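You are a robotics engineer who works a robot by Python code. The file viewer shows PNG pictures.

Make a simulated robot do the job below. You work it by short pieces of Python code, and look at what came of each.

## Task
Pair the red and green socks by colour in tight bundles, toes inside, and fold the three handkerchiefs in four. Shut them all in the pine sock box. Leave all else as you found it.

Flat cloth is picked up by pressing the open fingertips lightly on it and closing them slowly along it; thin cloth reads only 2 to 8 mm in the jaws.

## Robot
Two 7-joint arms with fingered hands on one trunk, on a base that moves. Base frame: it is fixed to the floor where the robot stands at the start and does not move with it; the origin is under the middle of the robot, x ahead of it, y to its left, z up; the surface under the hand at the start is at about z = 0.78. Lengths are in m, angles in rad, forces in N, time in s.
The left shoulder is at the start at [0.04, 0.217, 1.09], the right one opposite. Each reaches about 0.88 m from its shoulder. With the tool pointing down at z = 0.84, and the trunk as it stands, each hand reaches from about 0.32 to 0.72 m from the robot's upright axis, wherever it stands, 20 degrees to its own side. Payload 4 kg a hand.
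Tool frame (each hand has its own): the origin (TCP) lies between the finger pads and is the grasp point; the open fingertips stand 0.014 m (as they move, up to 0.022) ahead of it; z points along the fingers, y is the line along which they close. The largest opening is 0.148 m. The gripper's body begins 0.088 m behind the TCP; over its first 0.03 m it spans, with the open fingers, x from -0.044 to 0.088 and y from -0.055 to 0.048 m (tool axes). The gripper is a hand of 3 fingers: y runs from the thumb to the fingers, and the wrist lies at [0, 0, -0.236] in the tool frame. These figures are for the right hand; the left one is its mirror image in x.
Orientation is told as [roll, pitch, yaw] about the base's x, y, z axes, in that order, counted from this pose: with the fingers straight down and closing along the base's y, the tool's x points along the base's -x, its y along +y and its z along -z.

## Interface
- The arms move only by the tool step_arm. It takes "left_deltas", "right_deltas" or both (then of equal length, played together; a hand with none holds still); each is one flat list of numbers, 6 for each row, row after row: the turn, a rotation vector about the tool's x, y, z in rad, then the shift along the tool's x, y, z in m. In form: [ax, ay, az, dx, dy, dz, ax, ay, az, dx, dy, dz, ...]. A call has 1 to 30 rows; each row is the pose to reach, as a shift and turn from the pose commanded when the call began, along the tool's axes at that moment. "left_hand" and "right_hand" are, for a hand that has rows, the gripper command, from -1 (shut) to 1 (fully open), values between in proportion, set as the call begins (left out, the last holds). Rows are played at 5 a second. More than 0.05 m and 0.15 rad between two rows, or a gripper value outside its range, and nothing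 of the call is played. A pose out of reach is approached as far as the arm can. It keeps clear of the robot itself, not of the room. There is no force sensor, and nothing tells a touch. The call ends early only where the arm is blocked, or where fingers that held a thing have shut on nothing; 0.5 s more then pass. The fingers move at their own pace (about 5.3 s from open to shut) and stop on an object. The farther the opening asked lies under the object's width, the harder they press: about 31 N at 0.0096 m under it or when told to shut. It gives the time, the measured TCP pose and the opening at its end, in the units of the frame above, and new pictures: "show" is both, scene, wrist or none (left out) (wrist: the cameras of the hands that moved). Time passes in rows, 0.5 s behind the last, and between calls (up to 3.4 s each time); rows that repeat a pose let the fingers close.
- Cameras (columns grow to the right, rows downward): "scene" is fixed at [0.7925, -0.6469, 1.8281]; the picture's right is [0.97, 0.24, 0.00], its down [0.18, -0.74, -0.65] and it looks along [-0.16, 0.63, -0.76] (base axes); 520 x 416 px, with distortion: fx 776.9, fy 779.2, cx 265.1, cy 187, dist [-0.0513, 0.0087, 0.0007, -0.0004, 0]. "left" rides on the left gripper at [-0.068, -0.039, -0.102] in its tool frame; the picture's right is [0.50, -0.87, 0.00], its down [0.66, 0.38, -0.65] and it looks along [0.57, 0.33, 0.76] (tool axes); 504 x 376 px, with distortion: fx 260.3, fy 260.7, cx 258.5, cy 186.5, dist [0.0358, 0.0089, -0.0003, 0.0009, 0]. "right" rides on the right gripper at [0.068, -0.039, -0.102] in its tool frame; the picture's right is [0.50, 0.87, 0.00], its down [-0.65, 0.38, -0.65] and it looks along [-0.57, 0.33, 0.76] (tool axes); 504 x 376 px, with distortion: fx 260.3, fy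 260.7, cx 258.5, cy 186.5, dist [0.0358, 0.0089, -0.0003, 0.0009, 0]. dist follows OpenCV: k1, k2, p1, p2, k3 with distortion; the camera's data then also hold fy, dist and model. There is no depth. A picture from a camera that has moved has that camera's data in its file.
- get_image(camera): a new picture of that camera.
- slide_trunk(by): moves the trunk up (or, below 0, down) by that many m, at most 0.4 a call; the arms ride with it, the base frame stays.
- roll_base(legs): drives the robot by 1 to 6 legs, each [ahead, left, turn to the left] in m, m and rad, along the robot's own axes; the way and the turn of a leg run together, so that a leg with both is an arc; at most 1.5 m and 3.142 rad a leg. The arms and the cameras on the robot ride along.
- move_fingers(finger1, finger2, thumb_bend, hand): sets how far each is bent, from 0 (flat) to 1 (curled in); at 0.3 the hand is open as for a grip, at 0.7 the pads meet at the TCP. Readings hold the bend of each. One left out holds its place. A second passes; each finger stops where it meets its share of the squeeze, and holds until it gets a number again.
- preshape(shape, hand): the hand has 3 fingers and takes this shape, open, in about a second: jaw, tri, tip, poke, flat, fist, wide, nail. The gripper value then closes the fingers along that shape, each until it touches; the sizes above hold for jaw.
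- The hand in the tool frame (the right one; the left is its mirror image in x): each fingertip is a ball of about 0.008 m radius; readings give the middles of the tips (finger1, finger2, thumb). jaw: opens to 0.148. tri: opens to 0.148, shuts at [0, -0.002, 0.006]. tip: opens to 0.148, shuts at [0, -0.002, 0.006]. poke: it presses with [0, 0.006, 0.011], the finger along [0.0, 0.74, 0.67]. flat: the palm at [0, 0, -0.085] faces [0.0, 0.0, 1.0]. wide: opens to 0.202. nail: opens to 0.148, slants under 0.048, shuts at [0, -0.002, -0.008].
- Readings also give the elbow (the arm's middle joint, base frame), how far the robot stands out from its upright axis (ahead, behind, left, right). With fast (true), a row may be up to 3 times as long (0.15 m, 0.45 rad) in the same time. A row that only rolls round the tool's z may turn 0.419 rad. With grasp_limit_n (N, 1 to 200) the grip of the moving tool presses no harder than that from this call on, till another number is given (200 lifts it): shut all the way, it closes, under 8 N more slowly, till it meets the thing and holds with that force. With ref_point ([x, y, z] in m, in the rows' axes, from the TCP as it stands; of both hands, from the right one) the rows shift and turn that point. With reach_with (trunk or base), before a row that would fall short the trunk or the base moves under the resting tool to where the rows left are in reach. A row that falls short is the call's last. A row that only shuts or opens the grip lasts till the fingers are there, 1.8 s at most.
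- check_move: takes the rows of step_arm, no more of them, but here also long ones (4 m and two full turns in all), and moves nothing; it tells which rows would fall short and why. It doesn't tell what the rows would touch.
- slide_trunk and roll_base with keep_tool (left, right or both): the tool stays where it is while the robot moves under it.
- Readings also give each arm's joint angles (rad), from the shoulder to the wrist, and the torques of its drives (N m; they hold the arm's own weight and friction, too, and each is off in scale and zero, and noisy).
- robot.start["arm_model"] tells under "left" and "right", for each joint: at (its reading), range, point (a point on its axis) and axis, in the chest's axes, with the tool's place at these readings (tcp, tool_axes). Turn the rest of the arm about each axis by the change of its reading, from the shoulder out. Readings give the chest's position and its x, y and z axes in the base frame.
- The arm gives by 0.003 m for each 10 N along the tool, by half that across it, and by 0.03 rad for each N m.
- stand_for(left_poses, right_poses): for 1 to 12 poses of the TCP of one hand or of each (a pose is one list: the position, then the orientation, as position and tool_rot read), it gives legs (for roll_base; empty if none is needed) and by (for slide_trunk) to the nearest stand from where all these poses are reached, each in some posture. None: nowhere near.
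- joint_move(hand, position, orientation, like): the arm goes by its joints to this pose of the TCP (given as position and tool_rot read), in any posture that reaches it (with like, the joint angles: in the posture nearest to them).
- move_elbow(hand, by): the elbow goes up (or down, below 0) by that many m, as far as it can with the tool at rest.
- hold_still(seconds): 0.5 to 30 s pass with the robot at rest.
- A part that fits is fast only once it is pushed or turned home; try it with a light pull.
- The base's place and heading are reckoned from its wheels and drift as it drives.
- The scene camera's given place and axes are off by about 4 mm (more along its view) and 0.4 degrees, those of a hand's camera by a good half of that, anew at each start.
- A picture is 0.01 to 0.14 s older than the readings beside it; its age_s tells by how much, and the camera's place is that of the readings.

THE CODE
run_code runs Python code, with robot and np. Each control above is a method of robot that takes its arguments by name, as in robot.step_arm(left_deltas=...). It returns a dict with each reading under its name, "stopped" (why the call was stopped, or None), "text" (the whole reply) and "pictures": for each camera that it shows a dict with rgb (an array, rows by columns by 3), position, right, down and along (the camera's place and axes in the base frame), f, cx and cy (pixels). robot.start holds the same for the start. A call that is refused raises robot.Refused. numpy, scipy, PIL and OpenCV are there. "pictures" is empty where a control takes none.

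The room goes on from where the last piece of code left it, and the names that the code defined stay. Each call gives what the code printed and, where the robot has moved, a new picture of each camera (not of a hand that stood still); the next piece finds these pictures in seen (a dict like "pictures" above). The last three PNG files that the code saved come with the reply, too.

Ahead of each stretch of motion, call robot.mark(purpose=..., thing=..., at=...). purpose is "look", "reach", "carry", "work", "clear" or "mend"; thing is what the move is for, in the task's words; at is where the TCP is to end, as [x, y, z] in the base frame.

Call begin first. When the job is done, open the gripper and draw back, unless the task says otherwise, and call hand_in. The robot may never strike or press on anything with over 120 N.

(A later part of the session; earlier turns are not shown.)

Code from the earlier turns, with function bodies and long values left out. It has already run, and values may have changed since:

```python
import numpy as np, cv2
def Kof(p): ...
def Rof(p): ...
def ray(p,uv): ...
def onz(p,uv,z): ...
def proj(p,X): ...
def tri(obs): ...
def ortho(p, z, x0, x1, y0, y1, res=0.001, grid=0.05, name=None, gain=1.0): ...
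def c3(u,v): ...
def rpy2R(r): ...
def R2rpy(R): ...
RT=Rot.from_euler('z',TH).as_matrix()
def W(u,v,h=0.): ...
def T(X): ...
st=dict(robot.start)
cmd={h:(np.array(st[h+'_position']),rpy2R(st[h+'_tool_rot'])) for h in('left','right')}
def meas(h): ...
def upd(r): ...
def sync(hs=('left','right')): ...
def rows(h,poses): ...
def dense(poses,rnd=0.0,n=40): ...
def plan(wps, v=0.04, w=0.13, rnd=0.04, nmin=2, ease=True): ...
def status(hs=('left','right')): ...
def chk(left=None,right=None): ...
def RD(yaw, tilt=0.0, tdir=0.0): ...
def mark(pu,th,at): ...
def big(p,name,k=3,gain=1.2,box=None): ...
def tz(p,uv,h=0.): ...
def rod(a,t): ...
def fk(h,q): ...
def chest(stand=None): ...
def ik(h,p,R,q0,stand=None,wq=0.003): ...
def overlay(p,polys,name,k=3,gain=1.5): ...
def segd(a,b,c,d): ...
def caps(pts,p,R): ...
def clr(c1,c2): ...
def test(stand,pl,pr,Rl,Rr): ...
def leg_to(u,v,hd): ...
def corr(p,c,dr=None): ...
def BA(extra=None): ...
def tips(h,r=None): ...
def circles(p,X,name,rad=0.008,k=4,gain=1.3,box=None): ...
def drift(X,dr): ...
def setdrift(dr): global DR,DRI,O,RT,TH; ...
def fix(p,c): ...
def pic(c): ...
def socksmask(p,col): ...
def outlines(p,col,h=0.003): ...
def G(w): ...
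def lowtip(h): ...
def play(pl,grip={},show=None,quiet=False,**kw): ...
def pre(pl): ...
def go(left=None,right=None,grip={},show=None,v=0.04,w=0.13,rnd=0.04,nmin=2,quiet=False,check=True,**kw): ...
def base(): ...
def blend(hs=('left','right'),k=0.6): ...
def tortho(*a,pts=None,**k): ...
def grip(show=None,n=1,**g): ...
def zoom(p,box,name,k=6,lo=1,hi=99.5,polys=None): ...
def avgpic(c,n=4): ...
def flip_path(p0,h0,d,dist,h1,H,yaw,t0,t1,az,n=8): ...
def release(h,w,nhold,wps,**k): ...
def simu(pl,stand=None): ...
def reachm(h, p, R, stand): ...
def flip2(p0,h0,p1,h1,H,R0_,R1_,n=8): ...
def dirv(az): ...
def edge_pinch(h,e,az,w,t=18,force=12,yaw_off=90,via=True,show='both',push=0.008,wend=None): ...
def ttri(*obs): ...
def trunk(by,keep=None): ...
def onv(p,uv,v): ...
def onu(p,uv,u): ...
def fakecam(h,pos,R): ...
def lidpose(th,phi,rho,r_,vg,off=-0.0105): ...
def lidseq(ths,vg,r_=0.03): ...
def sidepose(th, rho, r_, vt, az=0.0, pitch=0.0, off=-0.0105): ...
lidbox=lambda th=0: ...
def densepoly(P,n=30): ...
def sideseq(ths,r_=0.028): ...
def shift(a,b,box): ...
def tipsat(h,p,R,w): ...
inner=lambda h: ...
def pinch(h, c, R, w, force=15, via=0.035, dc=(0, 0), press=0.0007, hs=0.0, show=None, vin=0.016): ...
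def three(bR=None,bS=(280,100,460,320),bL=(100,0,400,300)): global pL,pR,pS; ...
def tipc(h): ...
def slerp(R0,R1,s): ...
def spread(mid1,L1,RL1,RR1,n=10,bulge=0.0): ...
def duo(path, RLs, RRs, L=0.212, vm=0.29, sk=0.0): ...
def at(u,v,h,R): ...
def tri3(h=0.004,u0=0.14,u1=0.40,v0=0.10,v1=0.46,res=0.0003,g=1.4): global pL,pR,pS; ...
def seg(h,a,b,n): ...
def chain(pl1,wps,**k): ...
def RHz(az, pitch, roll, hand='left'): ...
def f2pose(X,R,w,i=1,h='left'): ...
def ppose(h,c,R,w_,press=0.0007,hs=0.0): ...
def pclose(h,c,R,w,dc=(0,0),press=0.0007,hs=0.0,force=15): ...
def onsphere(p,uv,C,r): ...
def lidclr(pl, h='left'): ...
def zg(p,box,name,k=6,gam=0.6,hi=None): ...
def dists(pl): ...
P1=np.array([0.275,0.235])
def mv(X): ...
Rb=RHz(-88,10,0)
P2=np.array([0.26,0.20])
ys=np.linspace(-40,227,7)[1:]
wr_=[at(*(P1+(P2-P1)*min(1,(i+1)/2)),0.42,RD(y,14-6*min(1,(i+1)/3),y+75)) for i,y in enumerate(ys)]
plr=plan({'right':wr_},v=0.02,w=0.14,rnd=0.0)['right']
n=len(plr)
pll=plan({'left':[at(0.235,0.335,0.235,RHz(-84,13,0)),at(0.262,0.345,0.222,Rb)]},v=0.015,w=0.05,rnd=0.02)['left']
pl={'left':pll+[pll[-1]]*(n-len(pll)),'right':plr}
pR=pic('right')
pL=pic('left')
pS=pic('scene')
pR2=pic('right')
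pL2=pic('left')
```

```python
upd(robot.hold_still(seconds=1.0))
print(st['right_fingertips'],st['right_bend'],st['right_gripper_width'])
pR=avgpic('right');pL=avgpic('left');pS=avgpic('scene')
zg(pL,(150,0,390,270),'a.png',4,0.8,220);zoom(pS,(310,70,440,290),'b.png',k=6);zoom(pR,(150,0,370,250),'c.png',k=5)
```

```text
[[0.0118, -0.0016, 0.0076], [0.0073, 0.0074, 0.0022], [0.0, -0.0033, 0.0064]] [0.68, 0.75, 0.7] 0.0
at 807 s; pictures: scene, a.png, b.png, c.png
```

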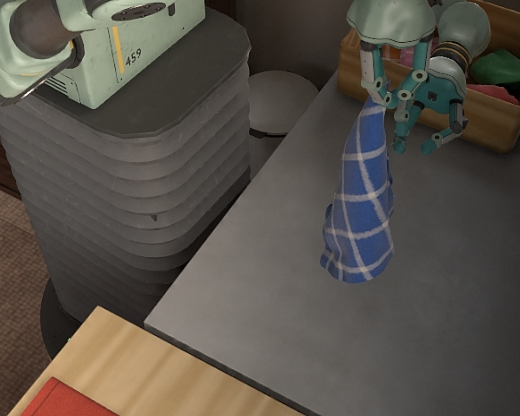

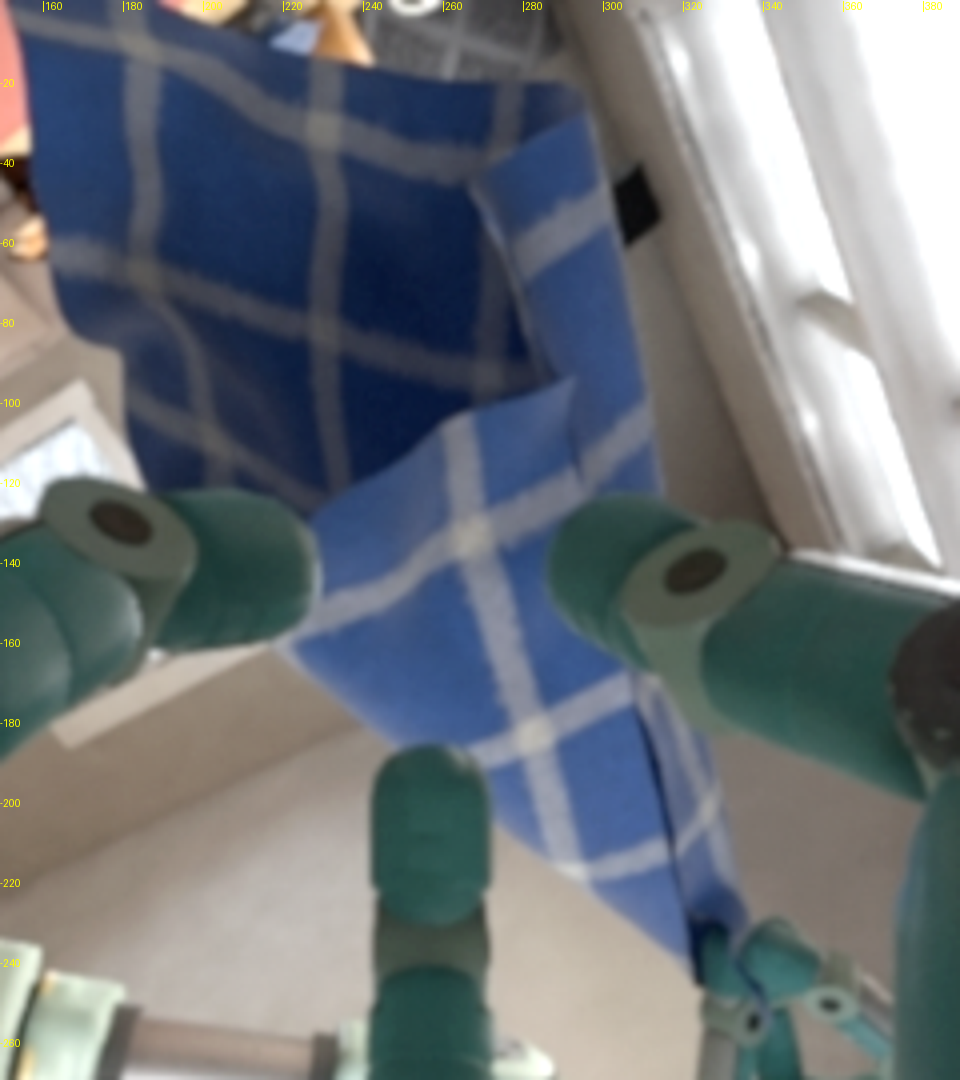

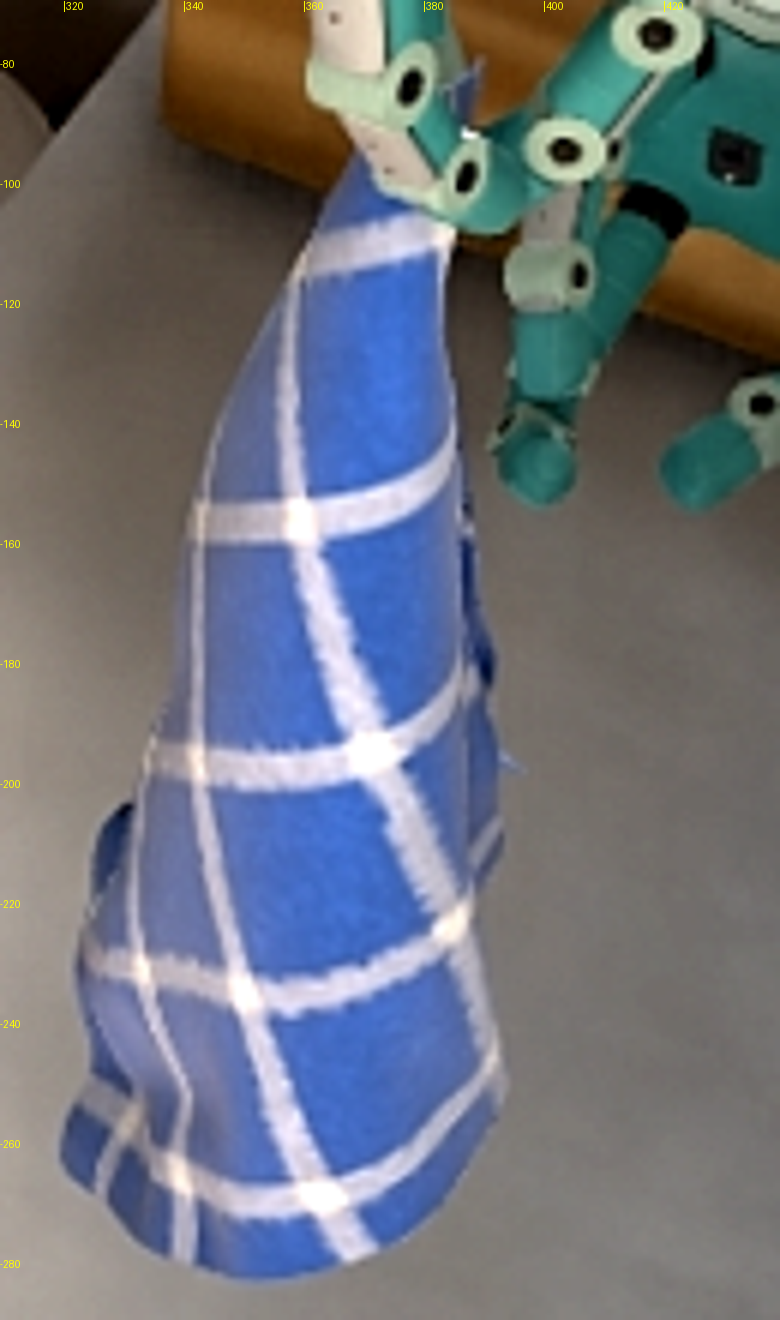

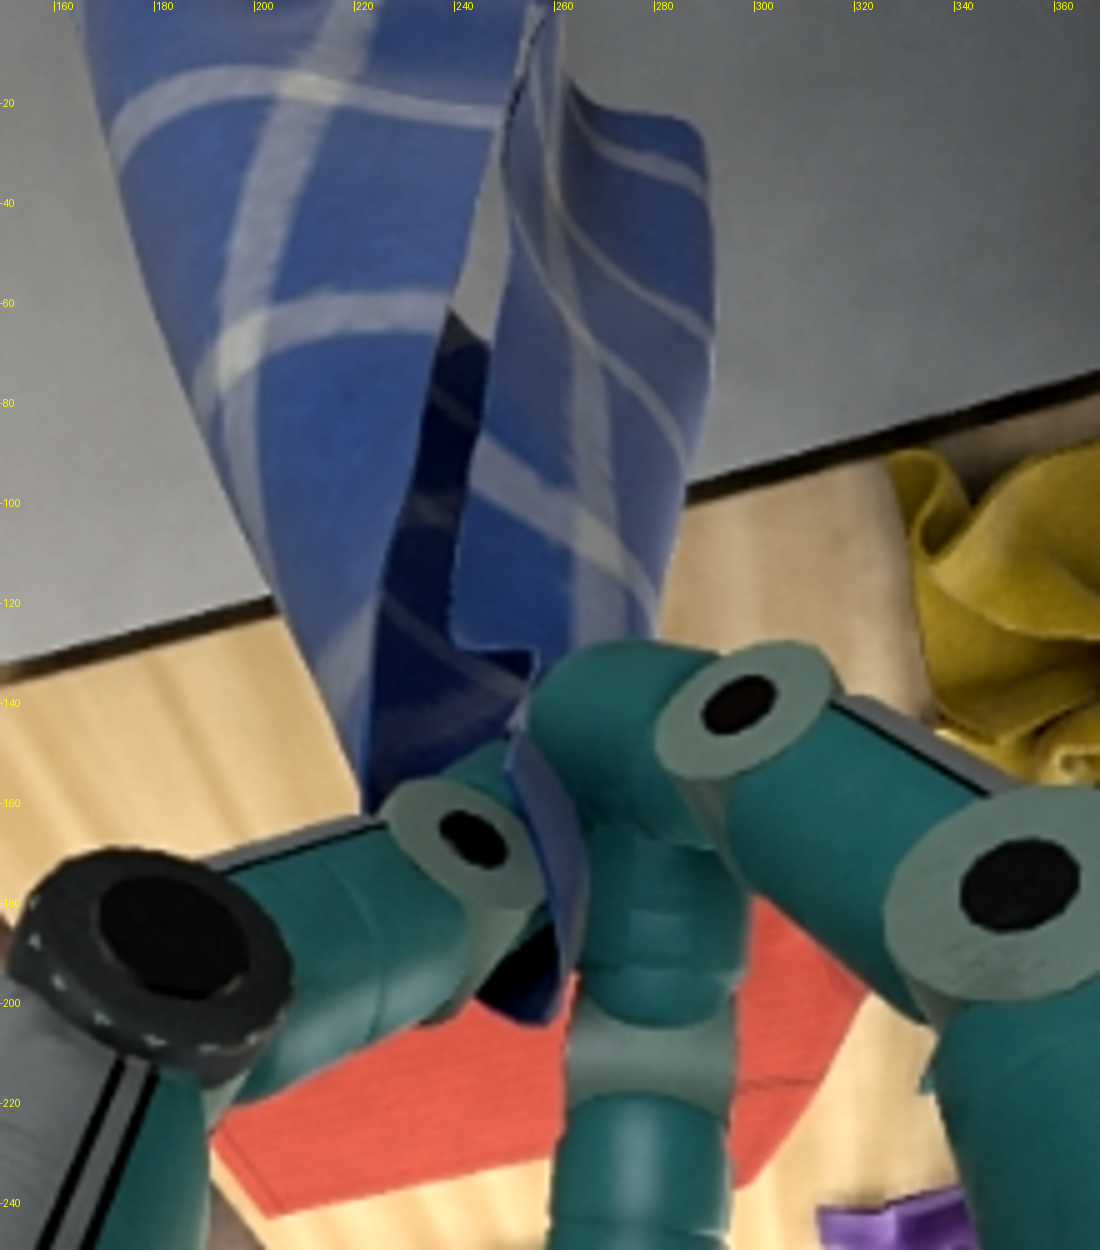

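```python
for n,a,b in [('B',(293,94),(390,183)),('B',(293,94),(396,198)),('D',(267,46),(396,198)),('D',(273,56),(396,198)),('D',(267,46),(392,211))]:
    print(n,end=' ');ttri((pL,a),(pS,b))
for n,a,b in [('Bx2',(282,183),(212,17)),('Bx3',(292,216),(197,70)),('Bst2',(306,170),(248,23)),('Bst3',(317,212),(238,61)),('Dx1',(279,64),(262,14)),('Dx2',(295,117),(260,40)),('Dx3',(313,170),(264,66)),('Dx4',(326,202),(267,106))]:
    print(n,end=' ');ttri((pL,a),(pR,b))
zg(pL,(245,20,335,140),'a.png',9,0.8,220);zoom(pS,(370,140,410,230),'b.png',k=12);zoom(pR,(225,0,300,80),'c.png',k=12)
```

```text
B [0.2812 0.2554 0.2218] [array([-9.7, 10.9]), array([6. , 4.8])]
B [0.2897 0.2376 0.2223] [array([-0.9,  0.9]), array([0.6, 0.4])]
D [0.2849 0.2706 0.1812] [array([-5.8,  6.5]), array([3. , 2.1])]
D [0.2859 0.2647 0.1885] [array([-4.9,  5.5]), array([2.7, 1.9])]
D [0.2866 0.2462 0.1812] [array([-2.3,  2.6]), array([1.4, 0.9])]
Bx2 [0.2443 0.2401 0.2925] [array([-0.1,  0.1]), array([0.2, 0. ])]
Bx3 [0.2306 0.2265 0.3438] [array([-0.6,  0.4]), array([1.3, 0. ])]
Bst2 [0.2695 0.2307 0.2953] [array([-0.6,  0.3]), array([ 0.8, -0.1])]
Bst3 [0.258  0.2277 0.3504] [array([-0.5,  0.3]), array([ 1. , -0.1])]
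Dx1 [0.2878 0.2088 0.1991] [array([-2. ,  1.1]), array([ 1.8, -0.5])]
Dx2 [0.2792 0.2025 0.2502] [array([-2.2,  1.1]), array([ 2.5, -0.5])]
Dx3 [0.2736 0.2047 0.3124] [array([-0.,  0.]), array([ 0., -0.])]
Dx4 [0.2691 0.2    0.3622] [array([-0.3,  0.1]), array([ 0.5, -0.1])]
at 807 s; pictures: a.png, b.png, c.png
```

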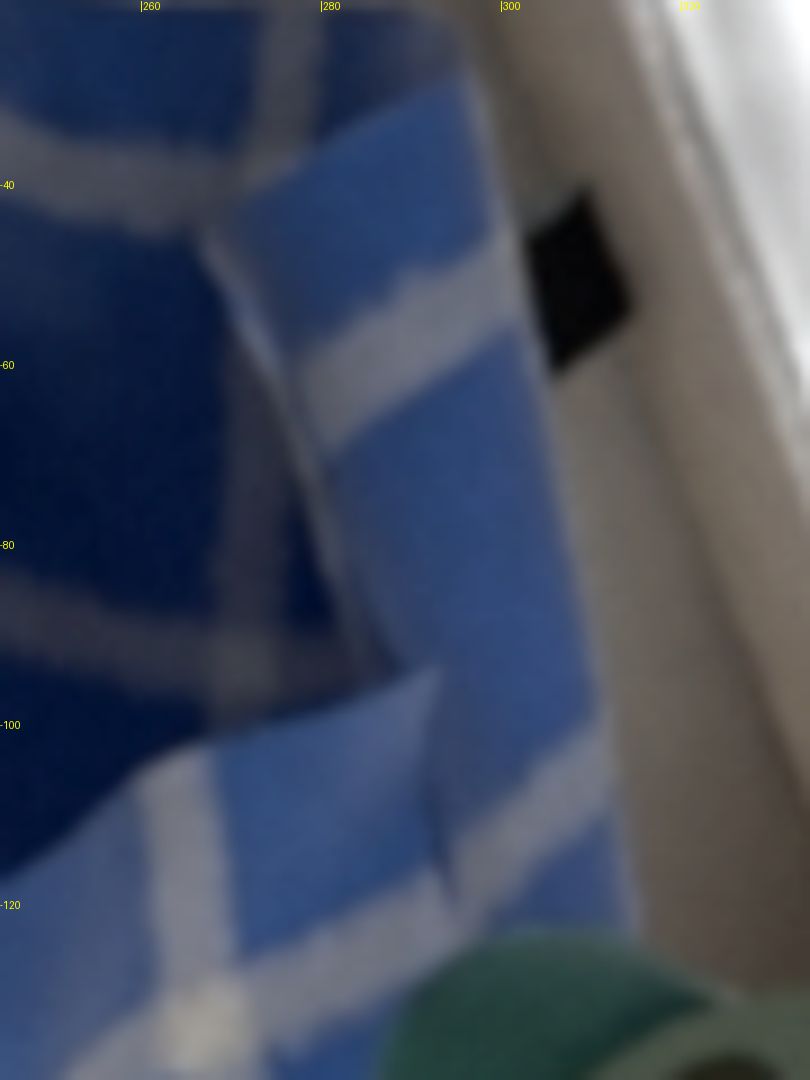

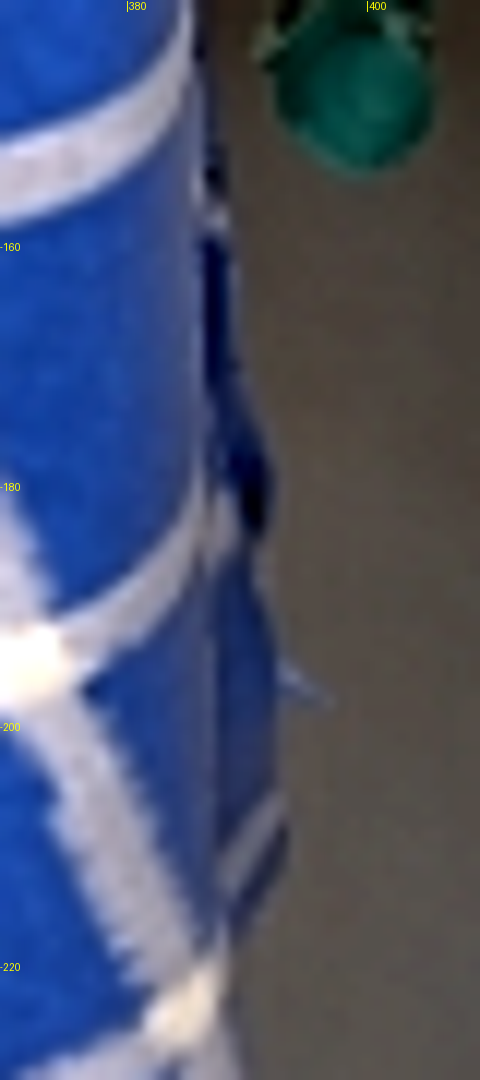

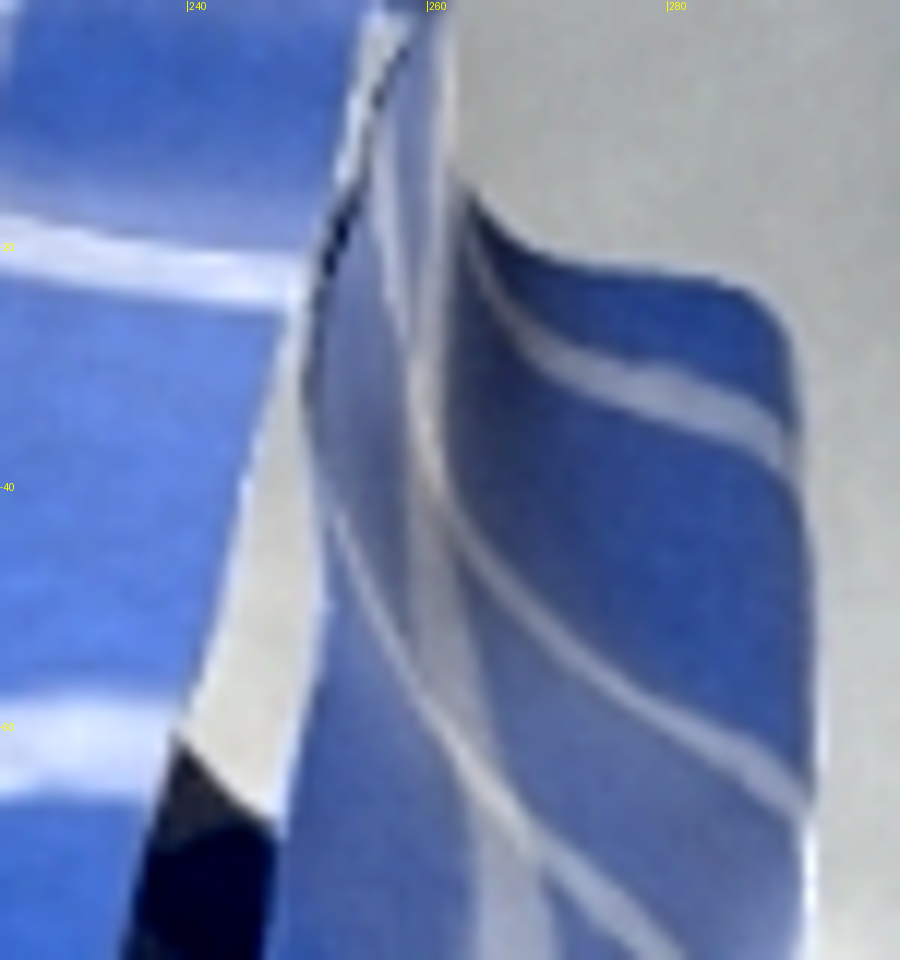

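```python
for px in [(393.5,209),(392.5,206.5),(388.5,217),(392,196),(388,183)]:
    print(px)
    for h in (0.175,0.185,0.195,0.205,0.22,0.25):
        X=tz(pS,px,h);Xw=W(X[0],X[1],h);print('  ',X.round(4),'dist',round(np.linalg.norm(Xw-tipc('right')),3),proj(pL,Xw[None]).round(0),proj(pR,Xw[None]).round(0))
print(T(pL['position']))
```

```text
(393.5, 209)
   [0.2833 0.2563 0.175 ] dist 0.252 [[256.  43.]] [[246. -50.]]
   [0.2854 0.2483 0.185 ] dist 0.241 [[266.  55.]] [[251. -38.]]
   [0.2876 0.2402 0.195 ] dist 0.23 [[275.  65.]] [[256. -26.]]
   [0.2898 0.2321 0.205 ] dist 0.219 [[283.  74.]] [[262. -14.]]
   [0.293 0.22  0.22 ] dist 0.204 [[293.  86.]] [[269.   4.]]
   [0.2996 0.1958 0.25  ] dist 0.175 [[311. 106.]] [[285.  41.]]
(392.5, 206.5)
   [0.2801 0.2599 0.175 ] dist 0.253 [[251.  46.]] [[242. -54.]]
   [0.2823 0.2518 0.185 ] dist 0.242 [[262.  58.]] [[247. -42.]]
   [0.2845 0.2437 0.195 ] dist 0.231 [[271.  68.]] [[252. -30.]]
   [0.2867 0.2356 0.205 ] dist 0.22 [[279.  77.]] [[258. -17.]]
   [0.2901 0.2234 0.22  ] dist 0.204 [[290.  89.]] [[265.   1.]]
   [0.2967 0.1991 0.25  ] dist 0.174 [[308. 108.]] [[281.  38.]]
(388.5, 217)
   [0.2829 0.2392 0.175 ] dist 0.249 [[257.  42.]] [[250. -27.]]
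   [0.2851 0.2313 0.185 ] dist 0.238 [[266.  53.]] [[255. -16.]]
   [0.2873 0.2235 0.195 ] dist 0.228 [[274.  63.]] [[260.  -4.]]
   [0.2894 0.2156 0.205 ] dist 0.218 [[282.  72.]] [[265.   7.]]
   [0.2927 0.2038 0.22  ] dist 0.203 [[292.  83.]] [[272.  24.]]
   [0.2992 0.1802 0.25  ] dist 0.176 [[309. 102.]] [[287.  58.]]
(392, 196)
   [0.2715 0.2778 0.175 ] dist 0.257 [[238.  56.]] [[228. -79.]]
   [0.2738 0.2695 0.185 ] dist 0.245 [[250.  67.]] [[233. -66.]]
   [0.2761 0.2612 0.195 ] dist 0.234 [[261.  77.]] [[239. -52.]]
   [0.2784 0.2529 0.205 ] dist 0.222 [[270.  86.]] [[244. -39.]]
   [0.2819 0.2404 0.22  ] dist 0.205 [[283.  98.]] [[253. -19.]]
   [0.2888 0.2154 0.25  ] dist 0.173 [[303. 117.]] [[270.  21.]]
(388, 183)
   [0.2562 0.2981 0.175 ] dist 0.264 [[212.  73.]] [[ 203. -109.]]
   [0.2586 0.2895 0.185 ] dist 0.251 [[227.  84.]] [[209. -94.]]
   [0.2611 0.281  0.195 ] dist 0.239 [[240.  94.]] [[215. -79.]]
   [0.2636 0.2724 0.205 ] dist 0.227 [[252. 102.]] [[222. -65.]]
   [0.2673 0.2596 0.22  ] dist 0.209 [[267. 113.]] [[231. -43.]]
   [0.2748 0.234  0.25  ] dist 0.174 [[290. 130.]] [[250.   0.]]
[0.2989 0.4647 0.1734]
at 807 s; pictures: none, as the robot has not moved
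```

```python
Rb=RHz(-88,6,55)
Cb=np.array([0.288,0.222,0.199]);pg=at(*Cb,Rb);print(T(tipsat('left',*pg,0.036)))
hv=(pg[0]-0.052*Rb[:,2],Rb)
pl=plan({'left':[hv]},v=0.02,w=0.12)
ok=pre(pl);print(ok,len(pl['left']));simu(pl);lidclr({'left':pl['left']+[pg]})
if ok:
    mark('reach','blue handkerchief',W(*Cb));play(pl,grip={'left':G(0.037)})
    pL0=pL;pR=avgpic('right');pL=avgpic('left');pS=avgpic('scene')
    zg(pL,(150,20,370,250),'a.png',5,0.8,220);zoom(pS,(360,130,440,240),'b.png',k=9)
```

```text
[[0.2989 0.2248 0.1756]
 [0.2621 0.2209 0.2013]
 [0.303  0.2203 0.2202]]
True 11
[(0, 0, 247), (0, 0, 245), (0, 0, 243), (0, 0, 241), (0, 0, 238), (0, 0, 237), (0, 0, 235), (0, 0, 233), (0, 0, 232), (0, 0, 231), (0, 0, 231)]
{'left': array([ 0.8864,  0.6914, -0.9255,  1.6133, -1.0726,  0.9209, -0.8589]), 'right': array([ 2.3562,  0.0834, -2.0276,  1.1458, -1.5413,  2.0398, -2.2693])}
[(98, 66, 0), (97, 61, 0), (96, 55, 0), (96, 49, 0), (96, 42, 0), (96, 36, 0), (97, 30, 0), (98, 25, 0), (99, 19, 0), (100, 15, 0), (100, 13, 0), (134, 7, 0)]
[ 0.92  0.59 -0.98  1.59 -1.12  0.83 -0.78]
left T [0.2864 0.2796 0.2051] err mm [ 0.4 -0.2  0. ] rot err 0.006 w 0.0367 q [0.869, 0.695, -0.916, 1.632, -1.084, 0.909, -0.855] elb [0.0618 0.6928 0.195 ]
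at 810 s; pictures: scene, left, a.png, b.png
```

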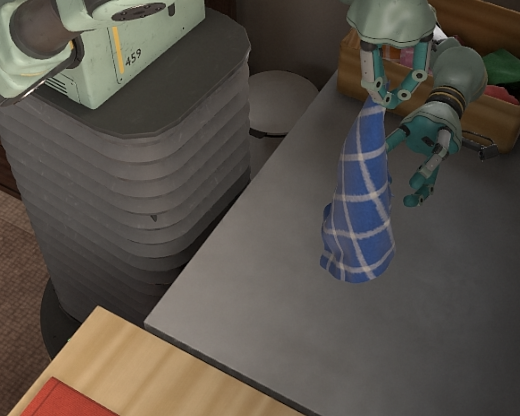

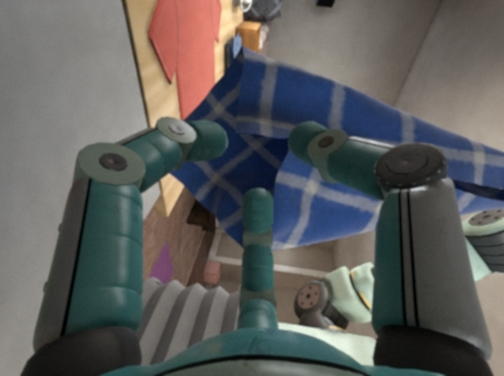

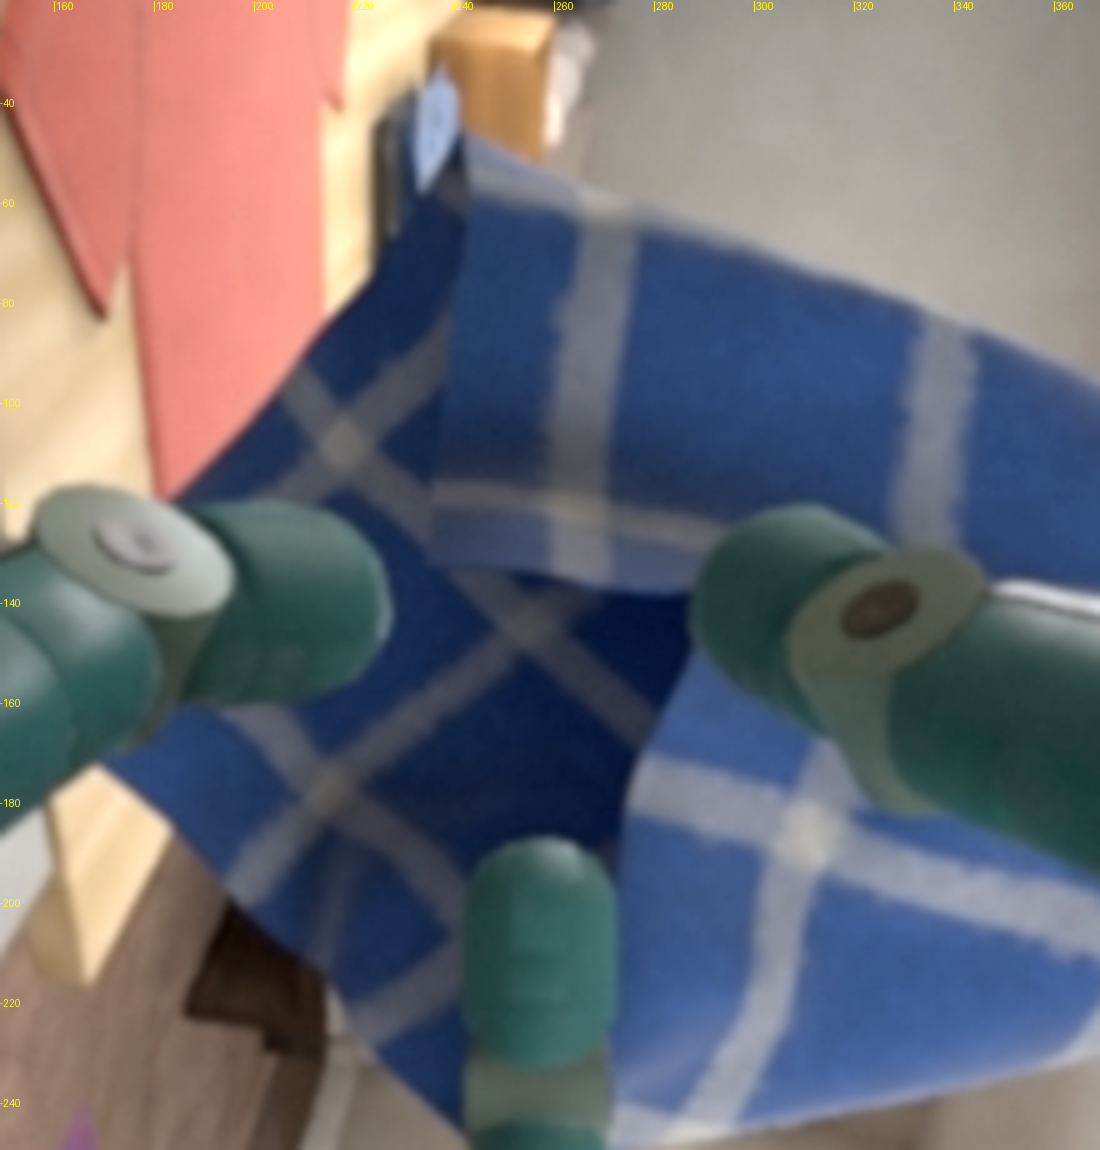

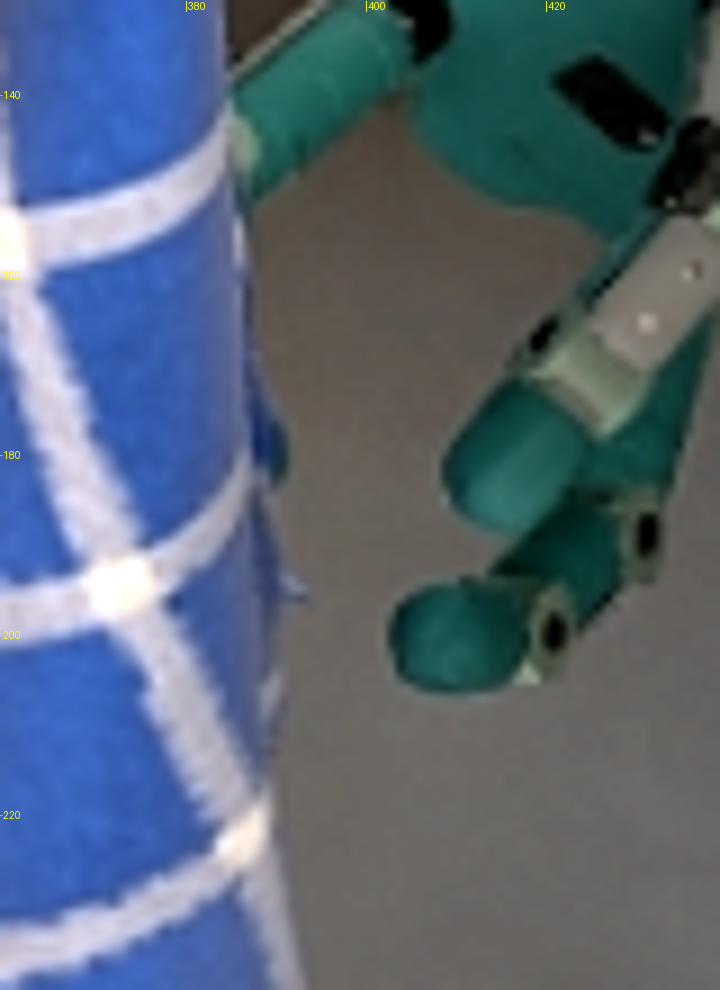

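```python
ttri((pL0,(271,54)),(pL,(235,132)))
ttri((pL0,(277,66)),(pL,(265,121)))
ttri((pL0,(301,50)),(pL,(270,62)))
ttri((pL0,(266,133)),(pL,(312,187)))
print(T(pL['position']))
for v in (0.22,0.23,0.24,0.25):
    pass
mark('reach','blue handkerchief',W(*Cb))
upd(robot.move_elbow(hand='left',by=0.04));status(['left'])
pR=avgpic('right');pL=avgpic('left');pS=avgpic('scene')
zg(pL,(150,20,370,250),'a.png',5,0.8,220);zoom(pS,(360,130,440,240),'b.png',k=9)
```

```text
[0.2887 0.2415 0.187 ] [array([0. , 0.1]), array([-0.1, -0.1])]
[0.287  0.2149 0.2013] [array([0.4, 2.9]), array([-3. , -1.6])]
[0.3133 0.1724 0.2017] [array([ 0. , -1.2]), array([1.1, 0.8])]
[0.2555 0.2418 0.2402] [array([0.4, 1. ]), array([-1.3, -0.6])]
[0.3624 0.3845 0.2099]
left T [0.287  0.2801 0.2055] err mm [1.1 0.1 0.4] rot err 0.005 w 0.0367 q [1.009, 0.756, -1.152, 1.632, -0.812, 0.791, -0.991] elb [0.0723 0.7072 0.23  ]
at 811 s; pictures: scene, a.png, b.png
```

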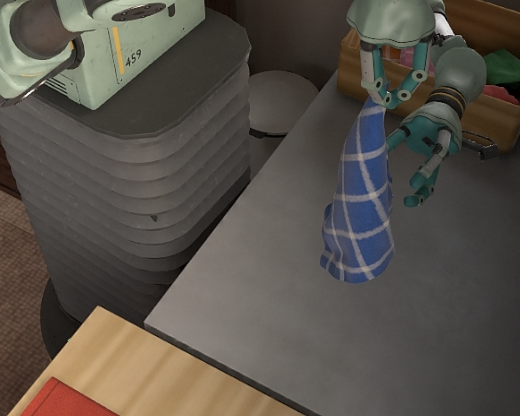

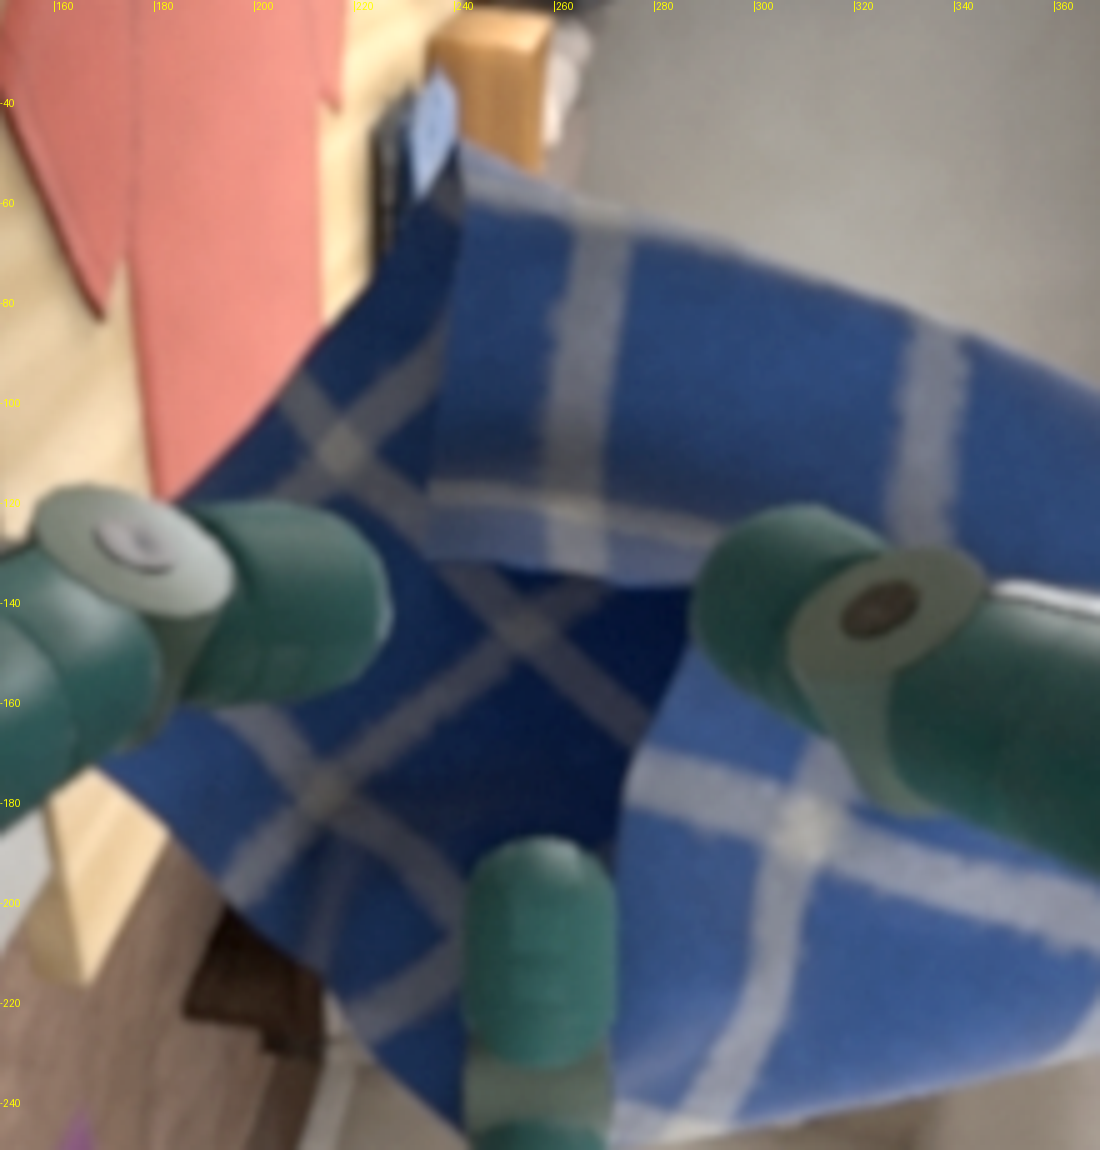

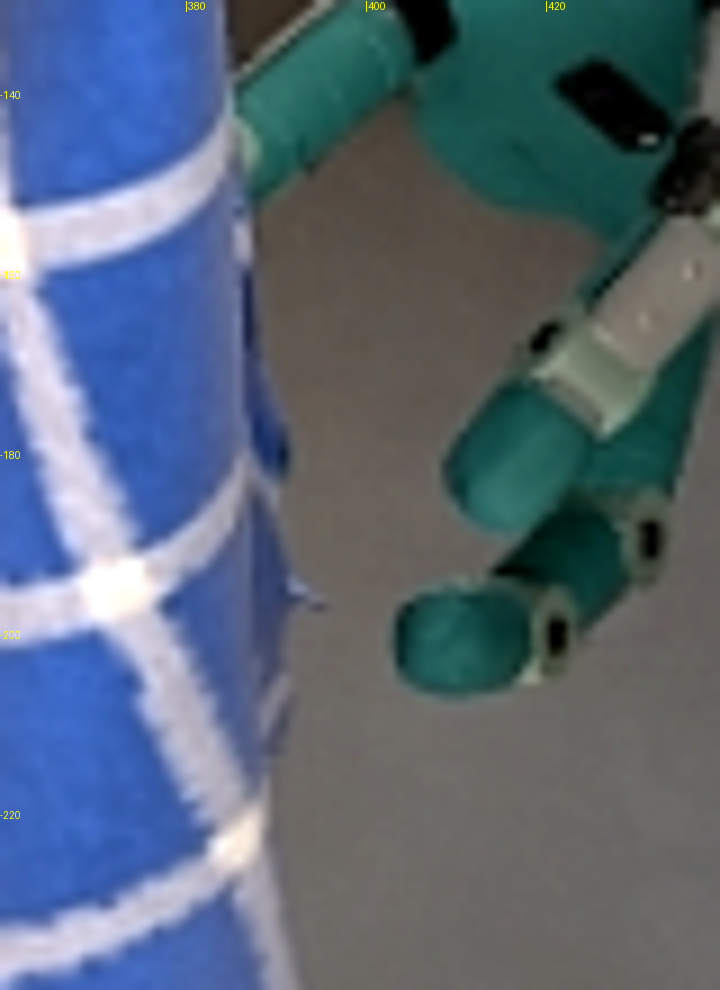

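```python
Cb=np.array([0.2875,0.220,0.2005]);pg=at(*Cb,Rb)
mark('reach','blue handkerchief',W(*Cb))
go(left=pg,v=0.013)
pL=avgpic('left');zg(pL,(150,40,370,260),'a.png',5,0.8,220);print(proj(pL,tipc('left')[None]))
```

```text
left T [0.2885 0.226  0.2016] err mm [ 1.2 -0.3  0.5] rot err 0.005 w 0.0367 q [1.054, 0.651, -1.227, 1.613, -0.812, 0.67, -0.929] elb [0.0945 0.673  0.227 ]
[[256.9849 169.2462]]
at 813 s; pictures: scene, left, a.png
```

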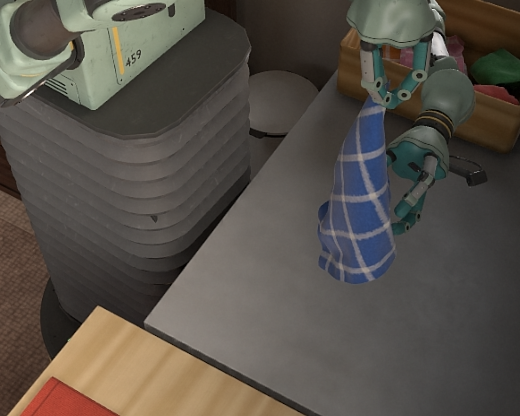

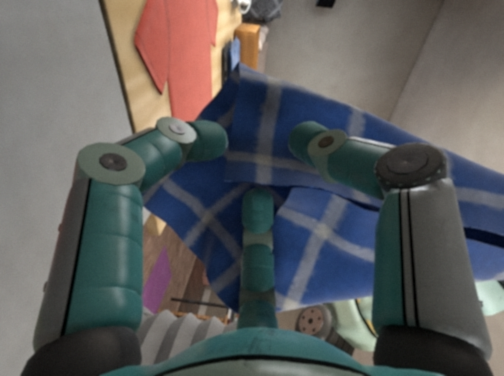

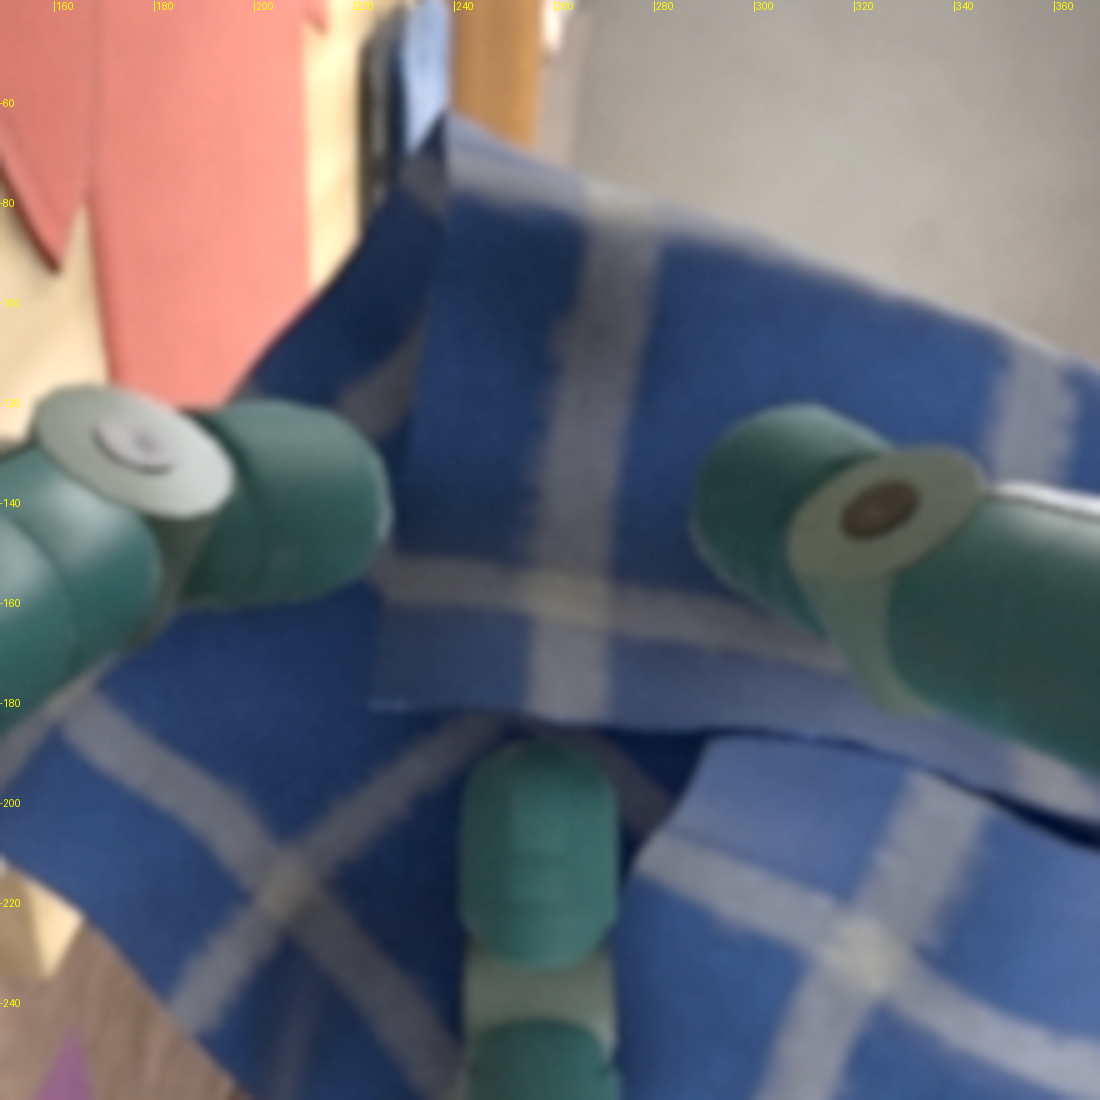

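```python
p0=cmd['left'][0];d=RT@np.array([-0.002,-0.005,-0.001]);n=8
play({'left':[(p0+d*min(1,3*s),Rb) for s in np.linspace(1/n,1,n)]},grip={'left':-1},grasp_limit_n=15);print(st['left_fingertips'],st['right_fingertips'])
pL=avgpic('left');zg(pL,(150,40,370,260),'a.png',5,0.8,220)
pR=avgpic('right');zoom(pR,(150,0,370,250),'c.png',k=4)
```

```text
left T [0.286  0.221  0.2004] err mm [ 0.7 -0.1  0.3] rot err 0.005 w 0.0 q [1.052, 0.644, -1.232, 1.621, -0.815, 0.653, -0.918] elb [0.095 0.671 0.226]
[[-0.0063, 0.004, 0.0081], [0.0091, 0.0054, 0.0085], [0.0003, -0.0041, 0.0094]] [[0.0118, -0.0016, 0.0076], [0.0073, 0.0074, 0.0022], [0.0, -0.0033, 0.0064]]
at 816 s; pictures: scene, left, a.png, c.png
```

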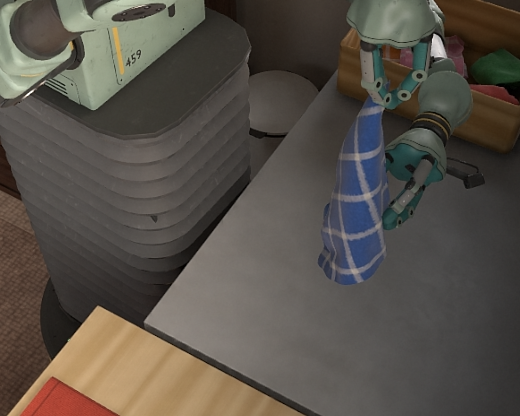

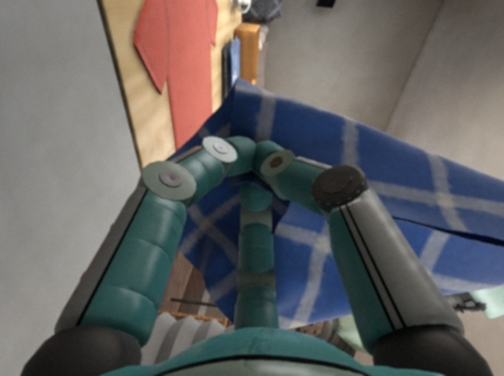

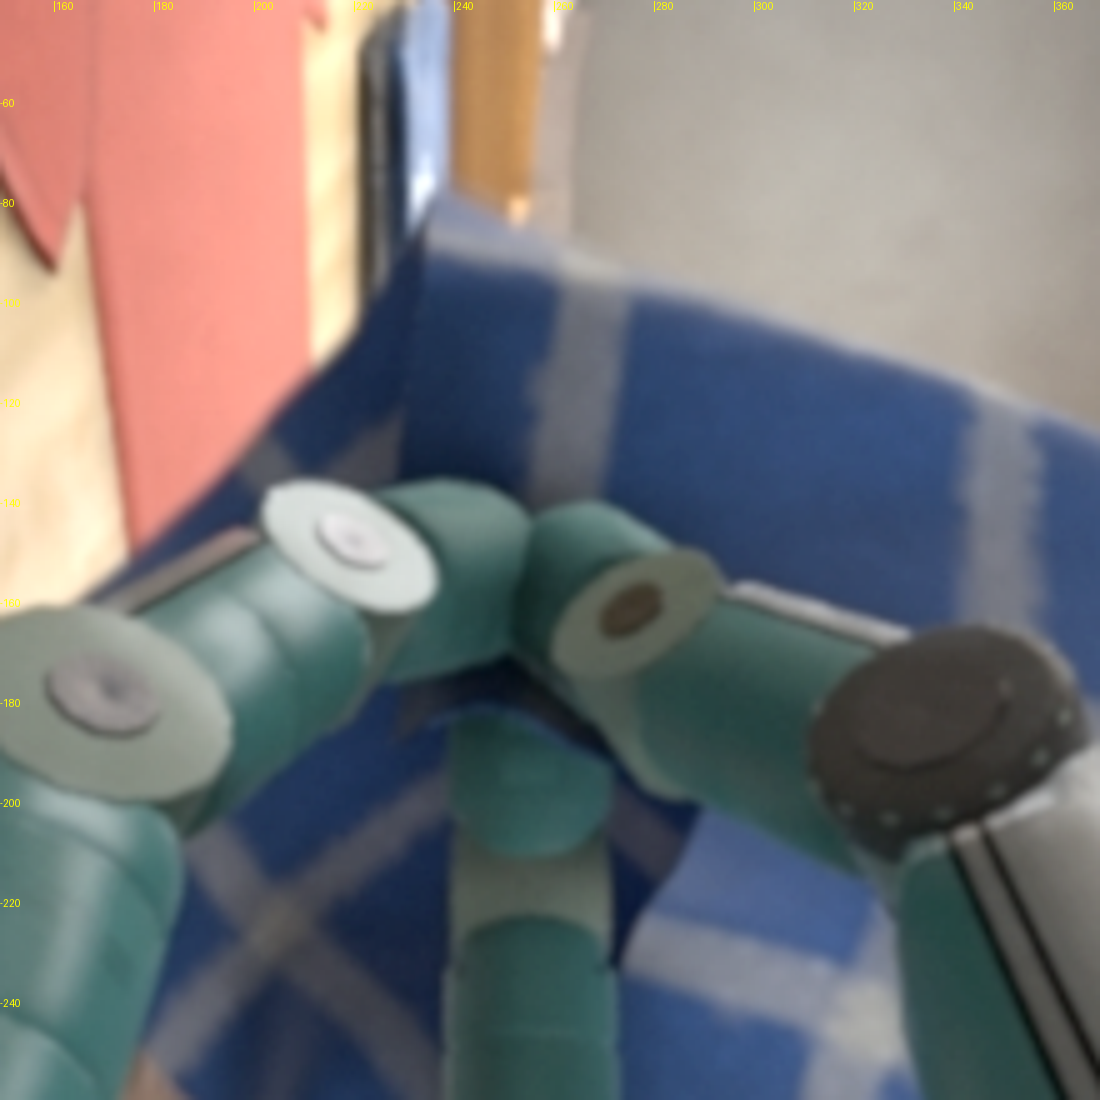

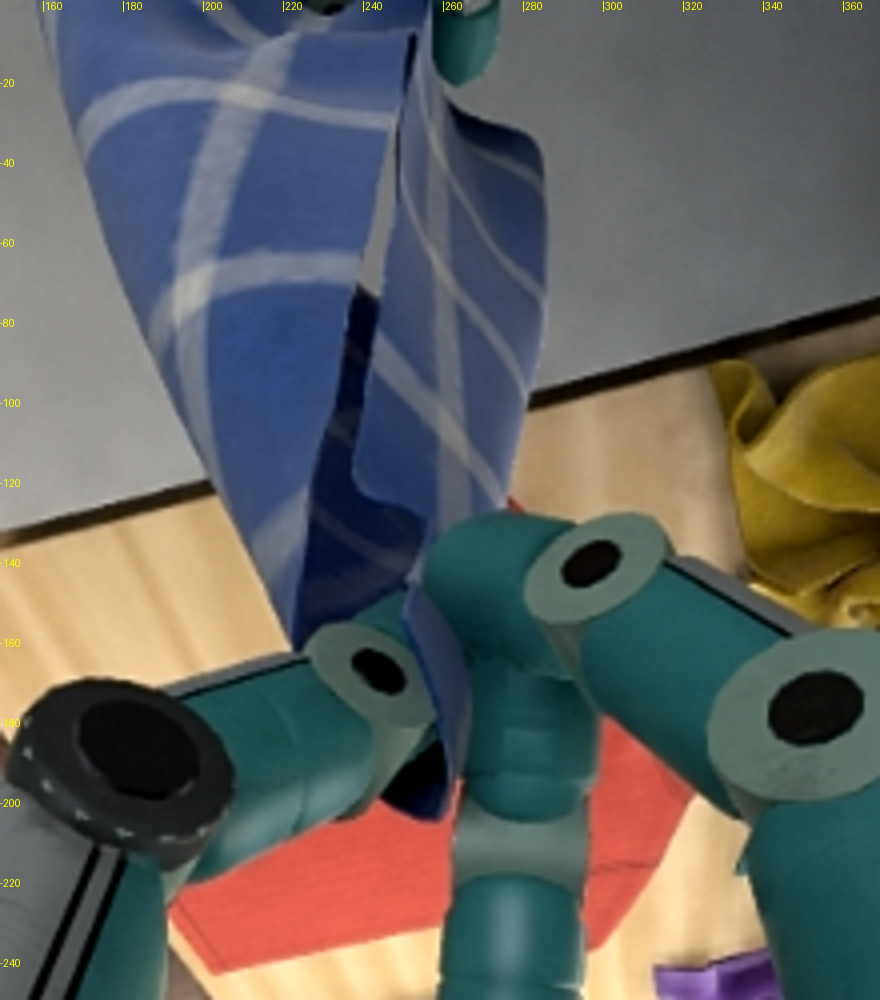

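```python
RLs0=RD(33,14,-65);RRs0=RD(228,36,78)
wl,wr_=spread((0.315,0.315,0.285),0.218,RLs0,RRs0,bulge=0.025)
pl=plan({'left':wl,'right':wr_},v=0.02,w=0.09,rnd=0.0)
print(pre(pl),len(pl['left']),dists(pl));simu(pl);lidclr(pl)
```

```text
L0 0.2225
True 17 [0.222, 0.22, 0.219, 0.218, 0.216, 0.215, 0.215, 0.214, 0.214, 0.214, 0.214, 0.214, 0.215, 0.216, 0.216, 0.217, 0.218]
[(0, 0, 211), (0, 0, 210), (0, 0, 208), (0, 0, 206), (0, 0, 204), (0, 0, 201), (0, 0, 200), (0, 0, 197), (0, 0, 195), (0, 0, 194), (0, 0, 192), (0, 0, 190), (0, 0, 189), (0, 0, 187), (0, 0, 186), (0, 0, 185), (0, 0, 185)]
{'left': array([ 2.1018,  0.6537, -1.9596,  1.5451, -1.5499,  1.5508, -0.5753]), 'right': array([ 1.8451,  0.5261, -1.6801,  1.4432, -1.3579,  1.2911, -2.0141])}
[(135, 53, 0), (130, 73, 0), (124, 99, 0), (119, 124, 0), (115, 148, 0), (113, 170, 0), (113, 189, 0), (113, 203, 0), (115, 214, 0), (118, 223, 0), (122, 232, 0), (126, 237, 0), (131, 241, 0), (138, 245, 0), (144, 249, 0), (149, 253, 0), (150, 254, 0)]
[ 2.1   0.65 -1.96  1.55 -1.55  1.55 -0.58]
at 816 s; pictures: scene
```

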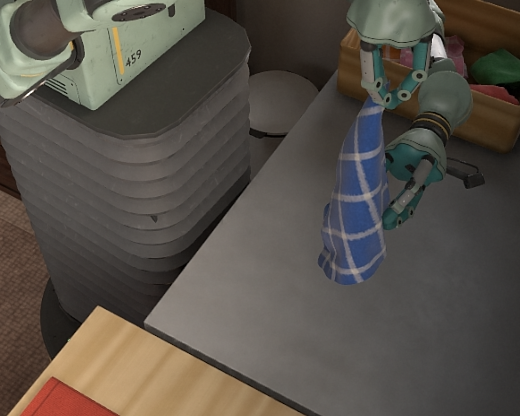

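```python
mark('work','blue handkerchief',wl[-1][0]);play(pl)
print(st['left_fingertips'],st['right_fingertips'])
three(bR=(0,0,504,376),bS=(300,40,520,300),bL=(0,0,504,376))
```

```text
left T [0.3154 0.4244 0.2916] err mm [ 0.8 -1.2  0.8] rot err 0.003 w 0.0 q [2.094, 0.665, -1.944, 1.573, -1.569, 1.548, -0.553] elb [0.0919 0.6785 0.514 ]
right T [0.3142 0.2023 0.2904] err mm [-0.1 -0.3  0.5] rot err 0.005 w 0.0 q [1.85, 0.541, -1.691, 1.482, -1.354, 1.258, -1.988] elb [ 0.0735 -0.1222  0.458 ]
[[-0.0068, 0.0047, 0.0083], [0.0091, 0.0054, 0.0085], [-0.0003, -0.003, 0.007]] [[0.0119, -0.0025, 0.0074], [0.0073, 0.0074, 0.0022], [0.0, -0.0033, 0.0064]]
at 822 s; pictures: scene, right, left, a.png, b.png
```

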